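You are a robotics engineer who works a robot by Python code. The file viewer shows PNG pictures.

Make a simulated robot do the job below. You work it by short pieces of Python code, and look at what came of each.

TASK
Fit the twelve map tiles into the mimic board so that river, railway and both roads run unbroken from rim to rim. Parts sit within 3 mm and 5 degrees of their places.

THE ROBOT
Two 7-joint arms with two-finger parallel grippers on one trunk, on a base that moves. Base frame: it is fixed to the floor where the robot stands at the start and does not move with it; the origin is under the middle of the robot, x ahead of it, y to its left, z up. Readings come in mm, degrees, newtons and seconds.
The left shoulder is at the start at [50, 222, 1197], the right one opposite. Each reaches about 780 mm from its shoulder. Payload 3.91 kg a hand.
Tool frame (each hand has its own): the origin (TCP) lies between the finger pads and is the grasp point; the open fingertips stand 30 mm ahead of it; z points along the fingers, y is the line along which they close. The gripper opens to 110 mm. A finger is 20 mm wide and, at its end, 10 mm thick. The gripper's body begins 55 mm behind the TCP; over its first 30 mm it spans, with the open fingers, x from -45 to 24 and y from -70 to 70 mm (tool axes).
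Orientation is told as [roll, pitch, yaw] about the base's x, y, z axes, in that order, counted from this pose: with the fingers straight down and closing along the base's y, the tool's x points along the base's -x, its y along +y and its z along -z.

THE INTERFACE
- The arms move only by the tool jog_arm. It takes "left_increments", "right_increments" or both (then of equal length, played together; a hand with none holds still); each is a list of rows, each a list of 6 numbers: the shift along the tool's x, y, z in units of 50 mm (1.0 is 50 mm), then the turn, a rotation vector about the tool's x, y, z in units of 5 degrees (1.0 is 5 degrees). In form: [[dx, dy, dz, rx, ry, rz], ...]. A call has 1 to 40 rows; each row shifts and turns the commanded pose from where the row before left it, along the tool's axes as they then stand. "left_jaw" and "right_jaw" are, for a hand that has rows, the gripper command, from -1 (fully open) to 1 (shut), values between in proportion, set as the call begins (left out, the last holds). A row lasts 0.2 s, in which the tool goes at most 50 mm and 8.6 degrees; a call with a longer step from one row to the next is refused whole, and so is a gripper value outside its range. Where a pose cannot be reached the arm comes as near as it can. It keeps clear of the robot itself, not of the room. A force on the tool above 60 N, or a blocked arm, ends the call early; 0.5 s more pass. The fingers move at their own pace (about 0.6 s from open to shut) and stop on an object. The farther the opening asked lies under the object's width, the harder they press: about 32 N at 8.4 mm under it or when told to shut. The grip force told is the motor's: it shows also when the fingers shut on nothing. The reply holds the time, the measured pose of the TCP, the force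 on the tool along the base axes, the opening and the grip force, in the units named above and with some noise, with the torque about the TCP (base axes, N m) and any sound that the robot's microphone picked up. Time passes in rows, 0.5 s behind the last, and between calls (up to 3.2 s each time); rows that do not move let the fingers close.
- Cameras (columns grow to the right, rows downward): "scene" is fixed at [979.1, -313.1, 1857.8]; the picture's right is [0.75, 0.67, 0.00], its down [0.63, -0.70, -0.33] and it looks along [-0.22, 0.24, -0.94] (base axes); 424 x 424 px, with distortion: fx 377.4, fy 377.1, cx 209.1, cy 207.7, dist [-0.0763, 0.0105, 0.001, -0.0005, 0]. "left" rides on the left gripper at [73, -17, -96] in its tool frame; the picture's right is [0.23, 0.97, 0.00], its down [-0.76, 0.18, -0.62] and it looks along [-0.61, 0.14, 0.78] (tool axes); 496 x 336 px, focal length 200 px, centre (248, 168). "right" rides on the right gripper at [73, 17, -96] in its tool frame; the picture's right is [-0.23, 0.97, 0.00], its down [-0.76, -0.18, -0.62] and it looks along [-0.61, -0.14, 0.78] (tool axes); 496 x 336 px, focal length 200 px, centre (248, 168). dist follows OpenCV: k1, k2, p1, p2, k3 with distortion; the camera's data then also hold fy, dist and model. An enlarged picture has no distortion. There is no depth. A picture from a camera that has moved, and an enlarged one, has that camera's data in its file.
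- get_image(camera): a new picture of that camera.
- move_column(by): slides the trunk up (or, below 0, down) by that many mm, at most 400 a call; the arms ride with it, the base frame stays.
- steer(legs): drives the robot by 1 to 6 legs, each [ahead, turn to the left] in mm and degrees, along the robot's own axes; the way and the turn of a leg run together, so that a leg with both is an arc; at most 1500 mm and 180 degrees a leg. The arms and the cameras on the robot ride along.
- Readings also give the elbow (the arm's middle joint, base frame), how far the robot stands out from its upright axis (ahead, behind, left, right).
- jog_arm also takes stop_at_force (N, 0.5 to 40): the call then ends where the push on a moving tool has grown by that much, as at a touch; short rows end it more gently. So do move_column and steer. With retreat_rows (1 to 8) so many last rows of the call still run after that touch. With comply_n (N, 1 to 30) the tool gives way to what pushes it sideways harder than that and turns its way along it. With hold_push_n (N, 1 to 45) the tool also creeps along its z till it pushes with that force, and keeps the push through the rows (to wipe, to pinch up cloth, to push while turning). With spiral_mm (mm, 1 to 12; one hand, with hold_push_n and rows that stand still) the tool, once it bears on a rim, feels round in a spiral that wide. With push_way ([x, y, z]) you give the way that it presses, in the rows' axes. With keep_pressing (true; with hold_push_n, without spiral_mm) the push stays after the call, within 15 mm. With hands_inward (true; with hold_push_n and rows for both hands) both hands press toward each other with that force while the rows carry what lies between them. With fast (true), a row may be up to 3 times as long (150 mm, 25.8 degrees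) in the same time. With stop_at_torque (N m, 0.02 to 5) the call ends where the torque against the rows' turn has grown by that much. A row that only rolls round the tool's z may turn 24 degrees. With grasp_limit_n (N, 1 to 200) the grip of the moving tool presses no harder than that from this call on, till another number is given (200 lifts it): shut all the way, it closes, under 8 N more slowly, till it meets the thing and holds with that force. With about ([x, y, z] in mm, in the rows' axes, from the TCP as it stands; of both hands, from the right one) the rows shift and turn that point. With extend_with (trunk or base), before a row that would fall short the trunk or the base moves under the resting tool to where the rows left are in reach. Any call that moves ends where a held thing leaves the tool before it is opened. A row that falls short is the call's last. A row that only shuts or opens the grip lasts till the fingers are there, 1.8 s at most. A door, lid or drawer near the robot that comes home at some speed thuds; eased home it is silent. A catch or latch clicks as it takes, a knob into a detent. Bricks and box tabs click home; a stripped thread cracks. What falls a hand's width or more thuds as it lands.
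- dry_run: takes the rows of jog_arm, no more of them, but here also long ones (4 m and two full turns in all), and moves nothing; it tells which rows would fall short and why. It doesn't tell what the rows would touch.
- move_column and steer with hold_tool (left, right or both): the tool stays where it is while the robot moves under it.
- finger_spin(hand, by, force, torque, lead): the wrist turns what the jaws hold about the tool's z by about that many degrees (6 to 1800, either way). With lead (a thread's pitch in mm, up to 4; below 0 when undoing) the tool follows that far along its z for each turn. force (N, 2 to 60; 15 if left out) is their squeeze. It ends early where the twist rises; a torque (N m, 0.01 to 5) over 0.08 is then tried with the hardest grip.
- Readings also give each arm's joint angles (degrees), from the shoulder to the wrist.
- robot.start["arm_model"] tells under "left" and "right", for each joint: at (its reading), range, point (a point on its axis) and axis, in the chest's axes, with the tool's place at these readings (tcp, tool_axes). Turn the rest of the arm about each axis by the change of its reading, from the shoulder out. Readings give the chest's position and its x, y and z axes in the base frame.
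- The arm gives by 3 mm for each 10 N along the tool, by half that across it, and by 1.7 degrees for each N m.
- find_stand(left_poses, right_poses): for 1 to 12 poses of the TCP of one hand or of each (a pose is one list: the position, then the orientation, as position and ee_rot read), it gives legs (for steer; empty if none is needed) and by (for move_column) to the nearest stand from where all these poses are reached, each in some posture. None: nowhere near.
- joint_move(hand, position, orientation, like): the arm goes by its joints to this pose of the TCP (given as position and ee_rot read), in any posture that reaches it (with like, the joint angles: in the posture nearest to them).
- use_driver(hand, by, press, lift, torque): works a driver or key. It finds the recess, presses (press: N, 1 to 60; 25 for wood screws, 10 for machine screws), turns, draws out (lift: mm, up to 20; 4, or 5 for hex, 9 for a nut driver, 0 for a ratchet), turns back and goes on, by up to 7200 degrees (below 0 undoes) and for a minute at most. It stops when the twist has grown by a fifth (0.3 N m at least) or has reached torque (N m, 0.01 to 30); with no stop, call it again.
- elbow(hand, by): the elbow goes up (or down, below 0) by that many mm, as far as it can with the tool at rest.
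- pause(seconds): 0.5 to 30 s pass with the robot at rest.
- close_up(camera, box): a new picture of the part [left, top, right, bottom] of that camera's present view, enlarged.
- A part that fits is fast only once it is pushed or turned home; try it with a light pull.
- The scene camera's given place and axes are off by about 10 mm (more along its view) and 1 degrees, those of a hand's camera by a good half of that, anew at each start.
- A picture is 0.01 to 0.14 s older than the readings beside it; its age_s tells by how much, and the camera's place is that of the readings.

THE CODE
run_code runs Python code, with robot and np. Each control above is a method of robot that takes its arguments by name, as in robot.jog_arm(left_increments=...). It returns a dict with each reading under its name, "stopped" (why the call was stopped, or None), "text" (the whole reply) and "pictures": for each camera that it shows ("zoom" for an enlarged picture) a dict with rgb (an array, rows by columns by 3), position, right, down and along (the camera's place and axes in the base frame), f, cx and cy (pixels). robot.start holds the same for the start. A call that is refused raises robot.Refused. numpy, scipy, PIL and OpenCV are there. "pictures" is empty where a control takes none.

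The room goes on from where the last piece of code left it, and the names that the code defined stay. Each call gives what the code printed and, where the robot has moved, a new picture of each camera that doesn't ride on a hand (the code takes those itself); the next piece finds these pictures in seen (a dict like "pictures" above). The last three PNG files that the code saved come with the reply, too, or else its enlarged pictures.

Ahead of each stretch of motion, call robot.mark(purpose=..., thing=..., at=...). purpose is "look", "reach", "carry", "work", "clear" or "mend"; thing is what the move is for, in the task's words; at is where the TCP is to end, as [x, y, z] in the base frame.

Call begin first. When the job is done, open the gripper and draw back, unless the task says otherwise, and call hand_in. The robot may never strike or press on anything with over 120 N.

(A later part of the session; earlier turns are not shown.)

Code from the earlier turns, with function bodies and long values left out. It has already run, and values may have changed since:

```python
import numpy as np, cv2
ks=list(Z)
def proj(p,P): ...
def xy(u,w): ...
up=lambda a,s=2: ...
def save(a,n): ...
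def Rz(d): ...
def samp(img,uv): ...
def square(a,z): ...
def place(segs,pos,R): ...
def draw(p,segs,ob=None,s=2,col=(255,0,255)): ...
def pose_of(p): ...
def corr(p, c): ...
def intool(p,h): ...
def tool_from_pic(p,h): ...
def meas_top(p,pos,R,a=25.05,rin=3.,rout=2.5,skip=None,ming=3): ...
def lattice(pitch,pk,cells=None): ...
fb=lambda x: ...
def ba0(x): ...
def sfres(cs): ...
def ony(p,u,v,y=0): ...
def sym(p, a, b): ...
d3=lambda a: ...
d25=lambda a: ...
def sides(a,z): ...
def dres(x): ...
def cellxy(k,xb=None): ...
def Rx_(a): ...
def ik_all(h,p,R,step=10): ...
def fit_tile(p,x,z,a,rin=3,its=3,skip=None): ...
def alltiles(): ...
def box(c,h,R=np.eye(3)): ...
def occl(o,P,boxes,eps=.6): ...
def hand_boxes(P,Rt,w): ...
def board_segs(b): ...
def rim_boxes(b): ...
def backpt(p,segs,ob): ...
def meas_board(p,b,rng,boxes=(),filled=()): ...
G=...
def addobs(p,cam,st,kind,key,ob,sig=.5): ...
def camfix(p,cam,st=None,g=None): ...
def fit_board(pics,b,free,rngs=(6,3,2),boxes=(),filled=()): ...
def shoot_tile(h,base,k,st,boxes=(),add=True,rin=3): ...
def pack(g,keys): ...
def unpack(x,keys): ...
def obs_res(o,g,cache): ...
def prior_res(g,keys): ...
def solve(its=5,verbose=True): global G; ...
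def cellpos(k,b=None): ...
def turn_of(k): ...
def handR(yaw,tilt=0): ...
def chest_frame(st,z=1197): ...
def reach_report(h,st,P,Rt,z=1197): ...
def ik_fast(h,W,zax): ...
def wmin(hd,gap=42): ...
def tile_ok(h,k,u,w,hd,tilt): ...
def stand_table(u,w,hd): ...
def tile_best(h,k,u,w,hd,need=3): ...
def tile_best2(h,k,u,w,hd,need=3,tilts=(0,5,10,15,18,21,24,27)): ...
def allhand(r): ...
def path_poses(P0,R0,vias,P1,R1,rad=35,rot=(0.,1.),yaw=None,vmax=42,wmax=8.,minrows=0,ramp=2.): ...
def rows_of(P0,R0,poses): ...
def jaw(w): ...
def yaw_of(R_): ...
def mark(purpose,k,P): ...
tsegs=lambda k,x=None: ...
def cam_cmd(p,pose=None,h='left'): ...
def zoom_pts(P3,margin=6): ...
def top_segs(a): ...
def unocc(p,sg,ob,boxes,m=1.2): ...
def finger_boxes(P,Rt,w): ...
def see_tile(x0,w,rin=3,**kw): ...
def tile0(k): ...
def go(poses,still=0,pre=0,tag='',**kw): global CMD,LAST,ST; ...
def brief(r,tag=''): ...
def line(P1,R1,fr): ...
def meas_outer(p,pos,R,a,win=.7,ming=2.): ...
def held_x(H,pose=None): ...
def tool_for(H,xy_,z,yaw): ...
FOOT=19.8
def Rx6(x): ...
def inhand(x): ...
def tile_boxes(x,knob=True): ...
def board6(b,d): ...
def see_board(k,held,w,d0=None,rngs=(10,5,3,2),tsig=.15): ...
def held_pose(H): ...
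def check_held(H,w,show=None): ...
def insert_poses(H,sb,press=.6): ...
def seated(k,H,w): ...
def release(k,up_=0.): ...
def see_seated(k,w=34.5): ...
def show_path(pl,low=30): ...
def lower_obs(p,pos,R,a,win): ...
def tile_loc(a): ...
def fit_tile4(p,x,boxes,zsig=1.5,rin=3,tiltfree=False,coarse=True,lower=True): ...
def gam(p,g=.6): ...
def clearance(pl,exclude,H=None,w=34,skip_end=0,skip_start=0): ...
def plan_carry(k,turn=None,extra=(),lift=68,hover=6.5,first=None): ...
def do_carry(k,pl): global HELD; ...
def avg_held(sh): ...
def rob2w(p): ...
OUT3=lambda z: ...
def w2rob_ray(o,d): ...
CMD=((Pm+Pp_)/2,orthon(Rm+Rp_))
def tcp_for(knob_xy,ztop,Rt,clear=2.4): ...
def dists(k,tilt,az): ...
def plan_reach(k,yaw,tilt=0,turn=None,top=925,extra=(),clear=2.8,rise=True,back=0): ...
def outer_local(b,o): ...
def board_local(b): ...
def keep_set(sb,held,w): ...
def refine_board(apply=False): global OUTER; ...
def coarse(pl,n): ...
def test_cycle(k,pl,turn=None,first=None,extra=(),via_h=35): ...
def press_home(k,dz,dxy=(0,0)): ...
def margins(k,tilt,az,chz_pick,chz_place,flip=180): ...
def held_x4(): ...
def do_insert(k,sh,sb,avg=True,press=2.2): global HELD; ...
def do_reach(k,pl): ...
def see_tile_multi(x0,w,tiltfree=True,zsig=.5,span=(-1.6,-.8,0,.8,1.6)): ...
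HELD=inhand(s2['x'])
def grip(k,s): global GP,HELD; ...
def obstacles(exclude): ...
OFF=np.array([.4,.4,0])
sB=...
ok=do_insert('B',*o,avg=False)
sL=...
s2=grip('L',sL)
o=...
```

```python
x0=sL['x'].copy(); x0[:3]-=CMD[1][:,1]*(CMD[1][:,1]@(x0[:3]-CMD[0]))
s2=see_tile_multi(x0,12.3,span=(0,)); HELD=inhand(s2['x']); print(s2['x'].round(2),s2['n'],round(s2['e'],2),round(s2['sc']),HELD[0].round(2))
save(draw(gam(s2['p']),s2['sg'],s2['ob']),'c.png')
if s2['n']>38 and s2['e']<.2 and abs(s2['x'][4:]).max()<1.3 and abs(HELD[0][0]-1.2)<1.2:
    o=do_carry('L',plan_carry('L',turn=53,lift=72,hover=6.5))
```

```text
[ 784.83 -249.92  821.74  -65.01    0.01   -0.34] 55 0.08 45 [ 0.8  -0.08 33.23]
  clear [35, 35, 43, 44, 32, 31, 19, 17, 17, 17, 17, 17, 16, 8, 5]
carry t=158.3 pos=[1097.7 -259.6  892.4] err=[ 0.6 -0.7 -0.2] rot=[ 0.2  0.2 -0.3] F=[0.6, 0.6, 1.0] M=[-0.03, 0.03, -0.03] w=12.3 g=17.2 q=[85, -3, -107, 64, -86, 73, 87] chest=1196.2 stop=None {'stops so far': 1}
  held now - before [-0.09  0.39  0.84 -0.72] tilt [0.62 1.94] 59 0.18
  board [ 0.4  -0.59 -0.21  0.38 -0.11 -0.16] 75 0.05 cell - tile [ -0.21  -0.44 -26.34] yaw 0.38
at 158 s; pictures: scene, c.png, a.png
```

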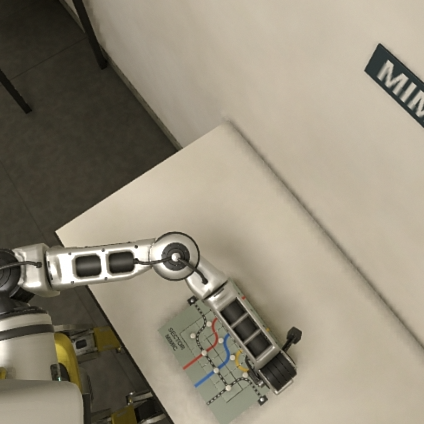

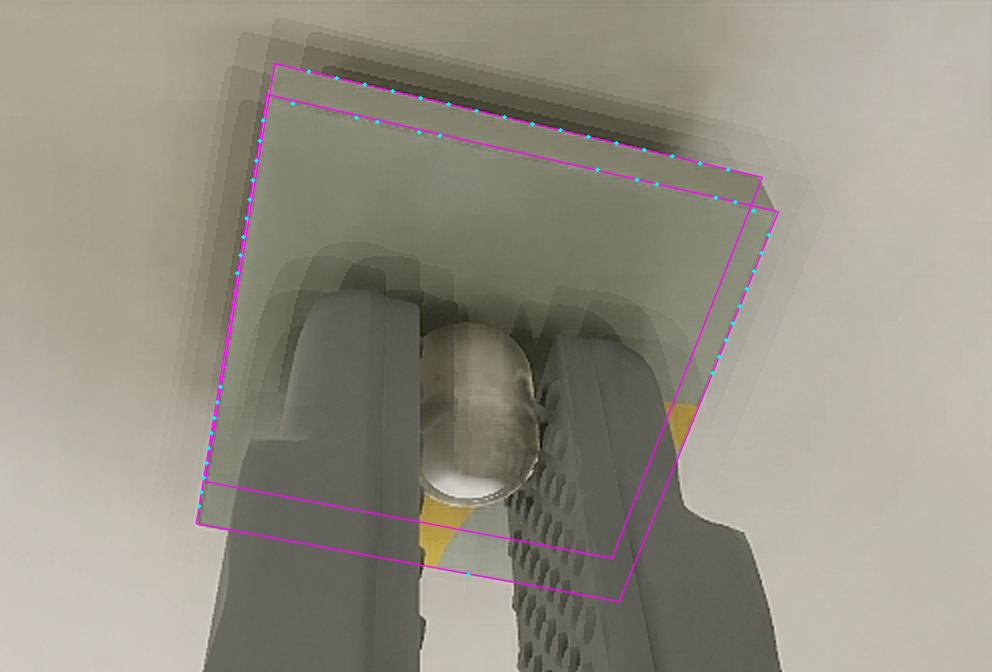

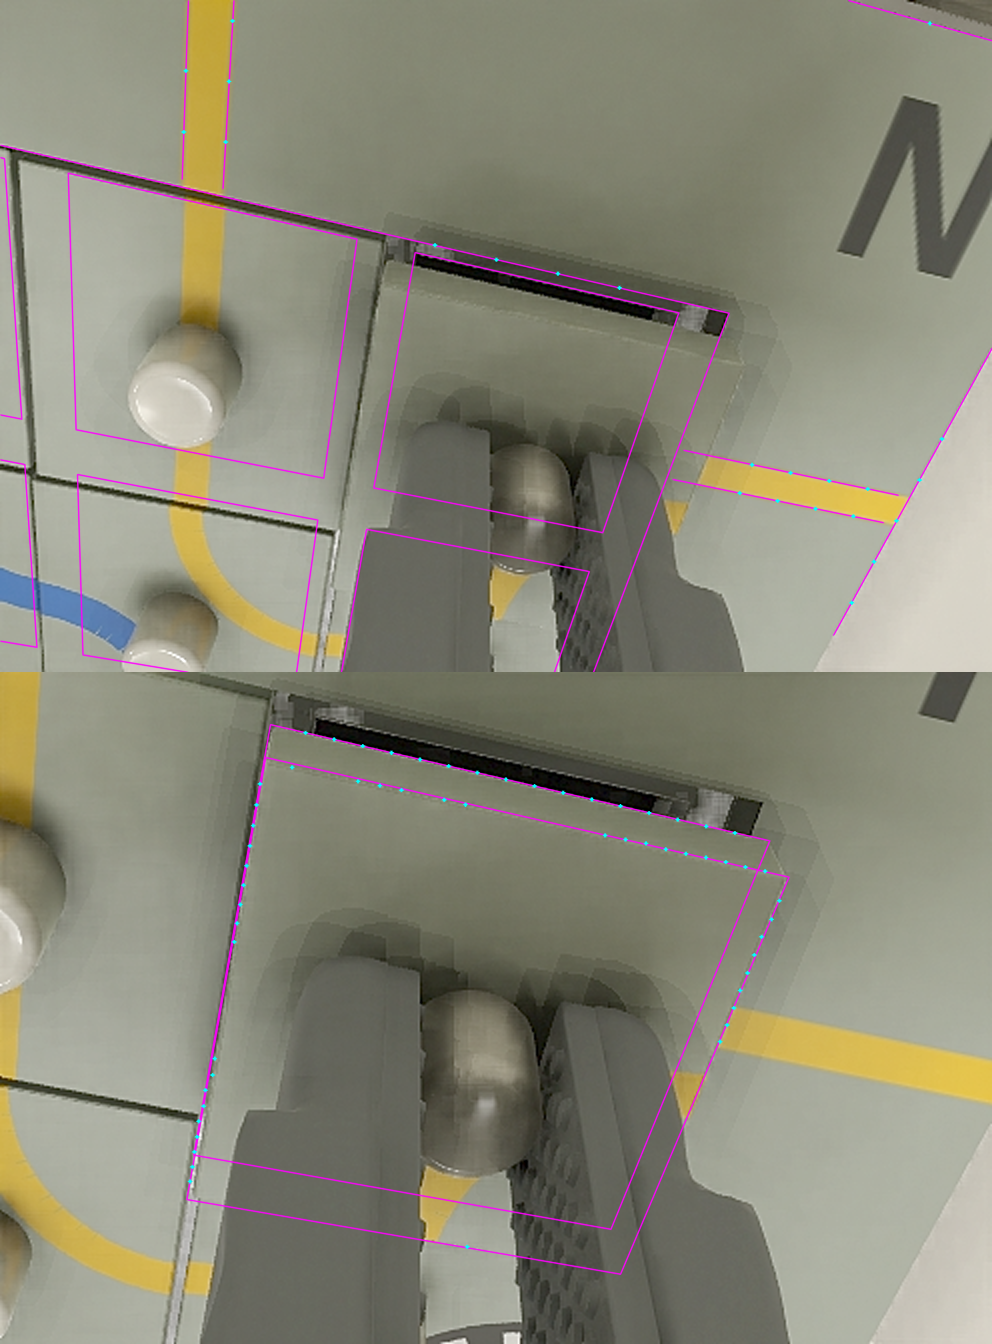

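```python
sl,p_,full,ob_=check_held(HELD,12.3); print(sl)
ok=False
if sum(abs(v[2])<.3 for v in sl)>=2: ok=do_insert('L',*o,avg=False)
if ok:
    P1=np.r_[xy(535,195),965]
    pl=path_poses(*CMD,[CMD[0]+[0,0,55]],P1,CMD[1],rad=25); print(clearance(pl,None))
    mark('clear','L',P1); go(pl,tag='up')
    Lb=robot.get_image(camera='left')['pictures']['left']; save(up(Lb['rgb']),'a.png')
```

```text
[(0, 9, -0.02), (1, 7, 0.06), (2, 18, 0.01)]
insert t=160.4 pos=[1097.2 -261.1  874.1] err=[ 0.3 -1.8  0.8] rot=[ 0.4 -0.  -0.2] F=[-0.6, 1.8, 6.7] M=[0.04, 0.02, -0.03] w=12.3 g=17.1 q=[84, -4, -108, 63, -88, 72, 87] chest=1196.3 stop=None {'stops so far': 1}
  tile in cell (u,w,top above lattice) [-0.19  0.09  9.64] yaw 0.14 slip [(0, 9, 0.09), (1, 18, -0.12), (2, 18, 0.29)] board [ 0.49 -0.52 -2.55  0.24 -0.28 -0.06] 84 0.04
open t=161.0 pos=[1096.  -262.3  874.5] err=[-0.9 -3.  -1.4] rot=[ 0.1  0.5 -0.1] F=[0.0, -0.5, 0.0] M=[-0.01, -0.02, 0.02] w=34.3 g=0.1 q=[84, -4, -108, 63, -87, 72, 87] chest=1196.1 stop=None {'stops so far': 1}
  seated L [-0.63 -0.3   8.97] yaw 0.01 37 0.07 | board [ 1.27  0.95  0.34  0.24  0.04 -0.09] 63 0.08
[5, 11, 29, 45, 58, 69, 76]
up t=162.8 pos=[ 999.8 -307.3  964.7] err=[ 1.5 -1.5 -0.3] rot=[-0.   0.3 -0.2] F=[-0.2, -0.5, 0.0] M=[-0.01, 0.0, -0.01] w=34.3 g=0.1 q=[96, 14, -105, 102, -86, 76, 107] chest=1196.2 stop=None {'stops so far': 1}
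at 163 s; pictures: scene, b.png, a.png
```

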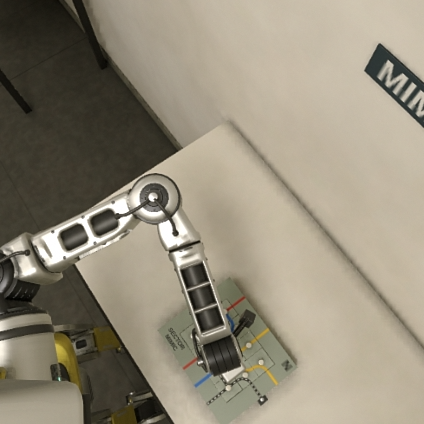

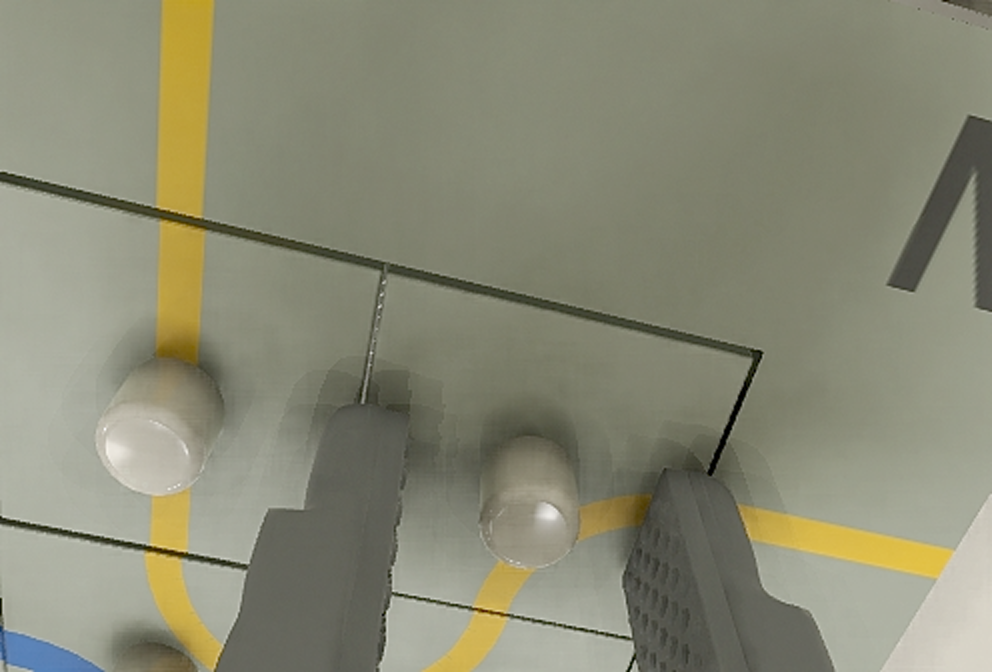

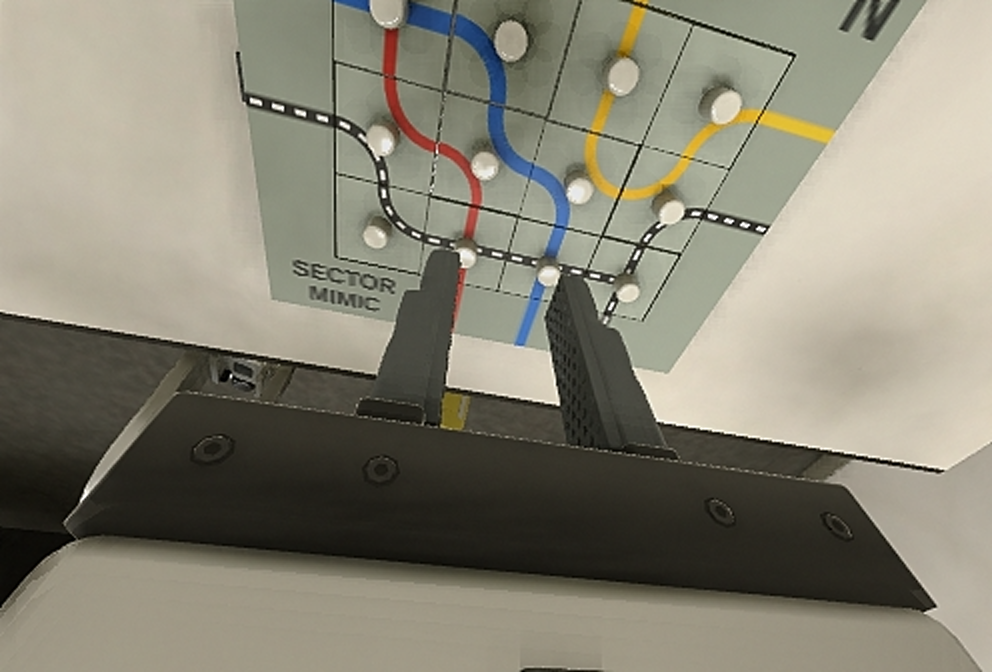

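```python
sbF=see_board('F',None,34.3,rngs=(12,6,3,2)); print('board',sbF['d'].round(2),sbF['n'],round(sbF['e'],2))
TB=board6(G['b'],sbF['d']); HP={}
for k in ks:
    c=TB(np.r_[cellpos(k),G['b'][6]]); HP[k]=cam_cmd(zoom_pts(place(square(28,0),c,Rz(G['b'][2]))[:,0]))
POSE_UP=CMD
P1=np.r_[xy(300,265),1010]
pl=path_poses(*CMD,[],P1,Rz(-45)@CMD[1]); print(clearance(pl,None,w=110),robot.dry_run(left_increments=rows_of(*CMD,pl))['text'])
mark('clear','L',P1); go(pl,left_jaw=-1,tag='back')
FP=[corr(robot.close_up(camera='scene',box=bx_)['pictures']['zoom'],G['CS']) for bx_ in ([155,275,225,345],[200,275,270,345],[235,315,305,385],[155,320,225,390],[195,315,265,385],[175,354,245,424],[220,354,290,424],[150,270,310,424])]
b=G['b']; Rb=Rz(b[2]); S=4
gx=(np.arange(300*S)+.5)/S-150; gy=125-(np.arange(250*S)+.5)/S; X,Y=np.meshgrid(gx,gy)
Pw=np.stack([X.ravel(),Y.ravel(),np.zeros(X.size)],1)@Rb.T+[b[0],b[1],b[6]]
out=np.zeros(X.shape+(3,),np.uint8); best=np.full(X.shape,-1.)
for p in FP:
    uv=proj(p,Pw).reshape(X.shape+(2,)); m=np.minimum(uv.min(2),(424-uv).min(2)); m=np.where(m>1,m+p['f'],-1); sel=m>best
    out[sel]=np.clip(samp(p['rgb'],uv),0,255).astype(np.uint8)[sel]; best[sel]=m[sel]
save(out,'a.png')
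save(np.vstack([np.hstack([HP[k]['rgb'][:,80:416] for k in row]) for row in ('CEHL','JDFG','KABI')]),'b.png')
```

```text
board [ 0.66 -0.45 -0.32  0.19 -0.07 -0.2 ] 134 0.04
[78, 80, 85, 91, 97, 101, 109, 123, 134, 143] every row is in reach
back t=165.2 pos=[ 782.7 -188.6 1011.3] err=[-1.  -1.3  1.3] rot=[-0.1 -0.2 -0.2] F=[-0.6, 0.2, 0.6] M=[0.03, -0.01, 0.02] w=110.2 g=0.2 q=[106, 63, -108, 123, -86, 84, 33] chest=1196.5 stop=None {'stops so far': 1}
at 165 s; pictures: scene, a.png, b.png
```

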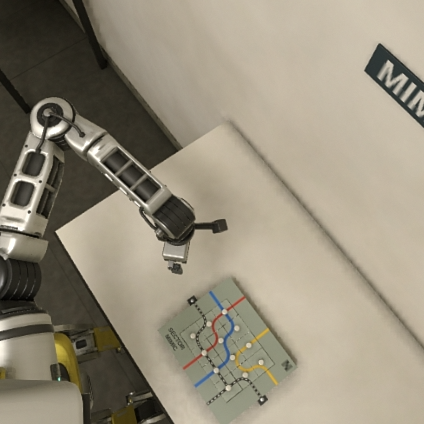

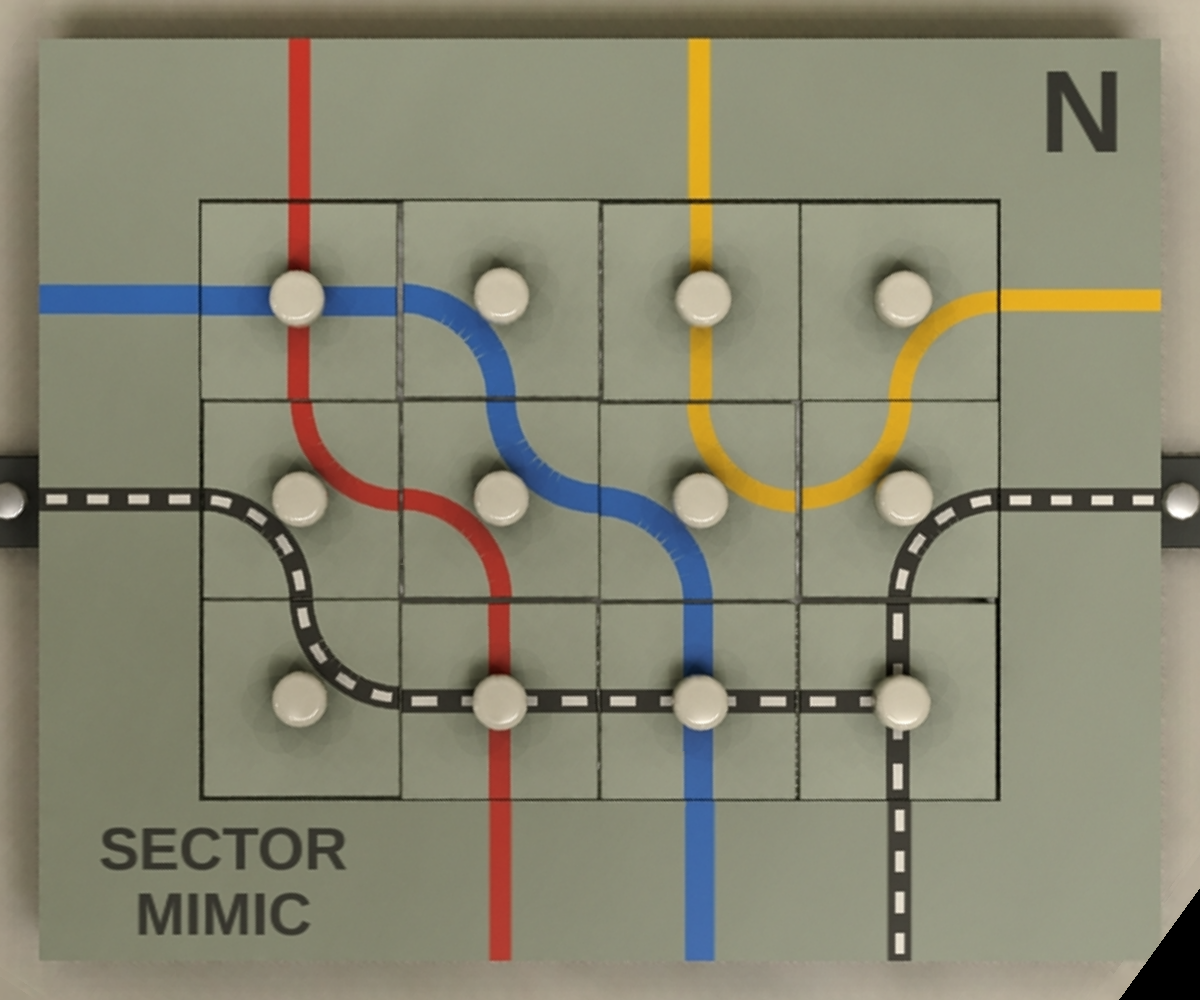

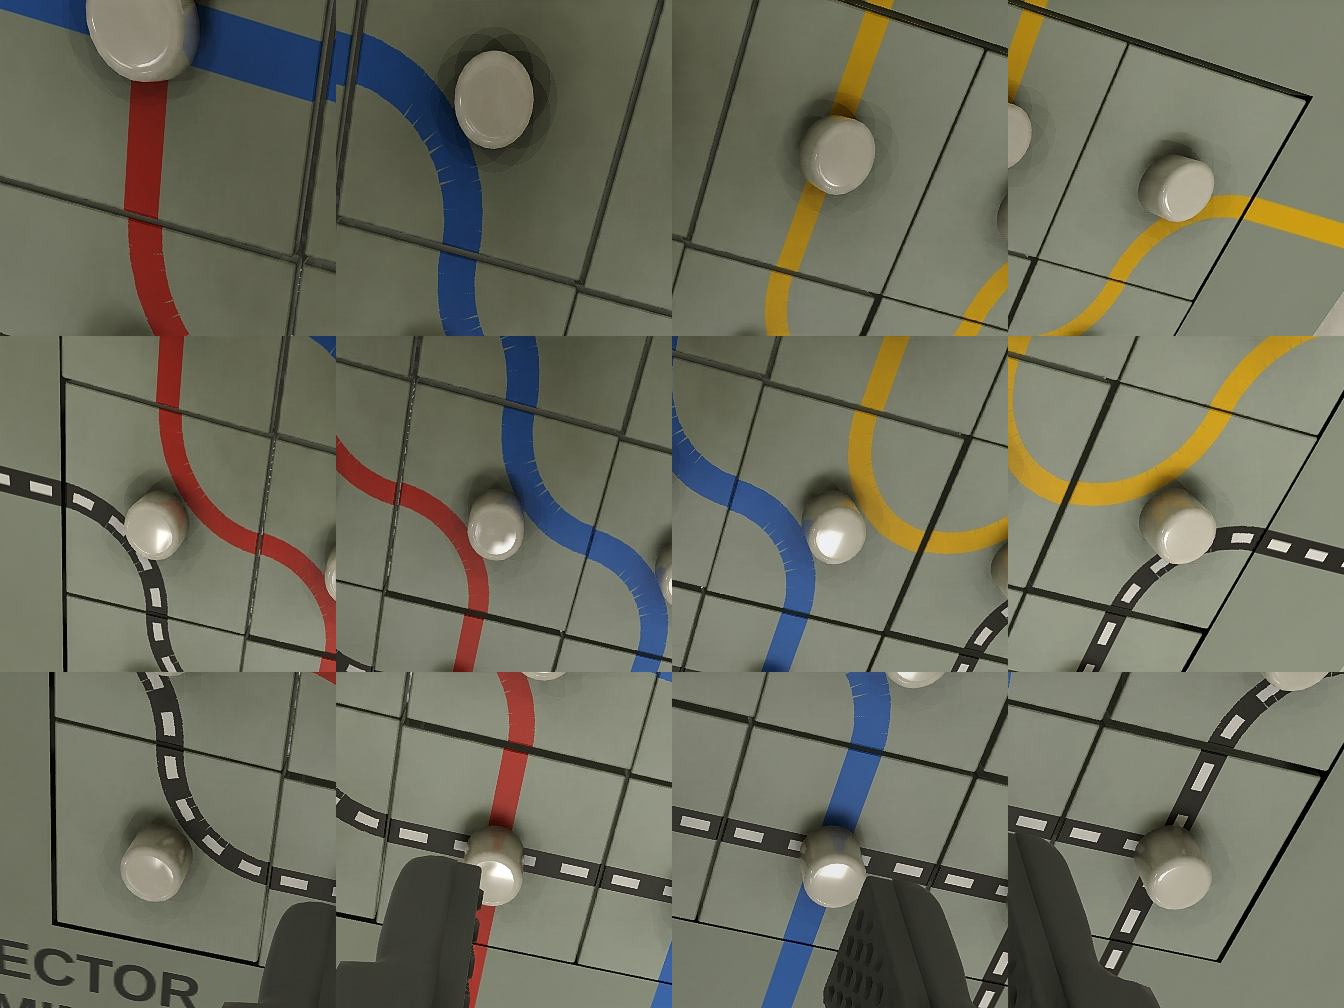

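```python
sbZ=see_board('F',None,110,rngs=(8,4,3,2)); print(sbZ['d'].round(2),sbZ['n'],round(sbZ['e'],2))
TB=board6(G['b'],sbZ['d']); ps=[]
for du in (-60,0,60):
    for dw in (-40,40):
        c=TB(np.array([b[0],b[1],b[6]])+Rb@[du,dw,0]); ps.append(cam_cmd(zoom_pts(place(square(55,0),c,Rb)[:,0])))
print('view angle',np.degrees(np.arccos((ps[0]['position'][2]-b[6])/np.linalg.norm(ps[0]['position']-[b[0],b[1],b[6]]))).round())
out2=np.zeros(X.shape+(3,),np.uint8); best=np.full(X.shape,-1.)
for p in ps:
    uv=proj(p,TB(Pw)).reshape(X.shape+(2,)); m=np.minimum(uv.min(2),(np.array([496,336])-uv).min(2)); m=np.where(m>1,m+p['f'],-1); sel=m>best
    out2[sel]=np.clip(samp(p['rgb'],uv),0,255).astype(np.uint8)[sel]; best[sel]=m[sel]
save(out2,'a.png')
```

```text
[ 1.13  2.66 -2.43  0.31  0.22  0.02] 57 0.06
view angle 43.0
at 165 s; pictures: a.png
```

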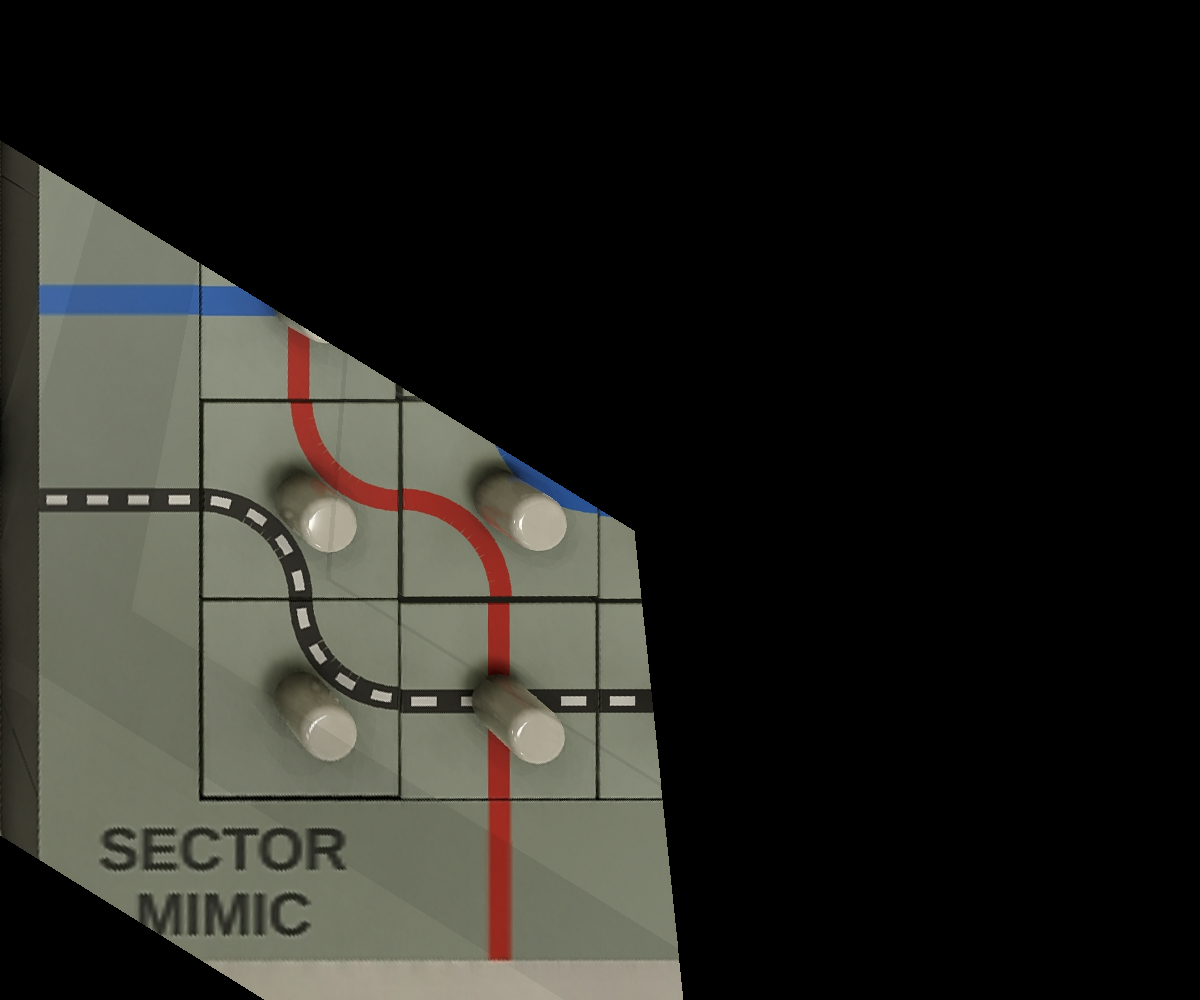

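Request:
hand_in()

```text
Handed in.
```

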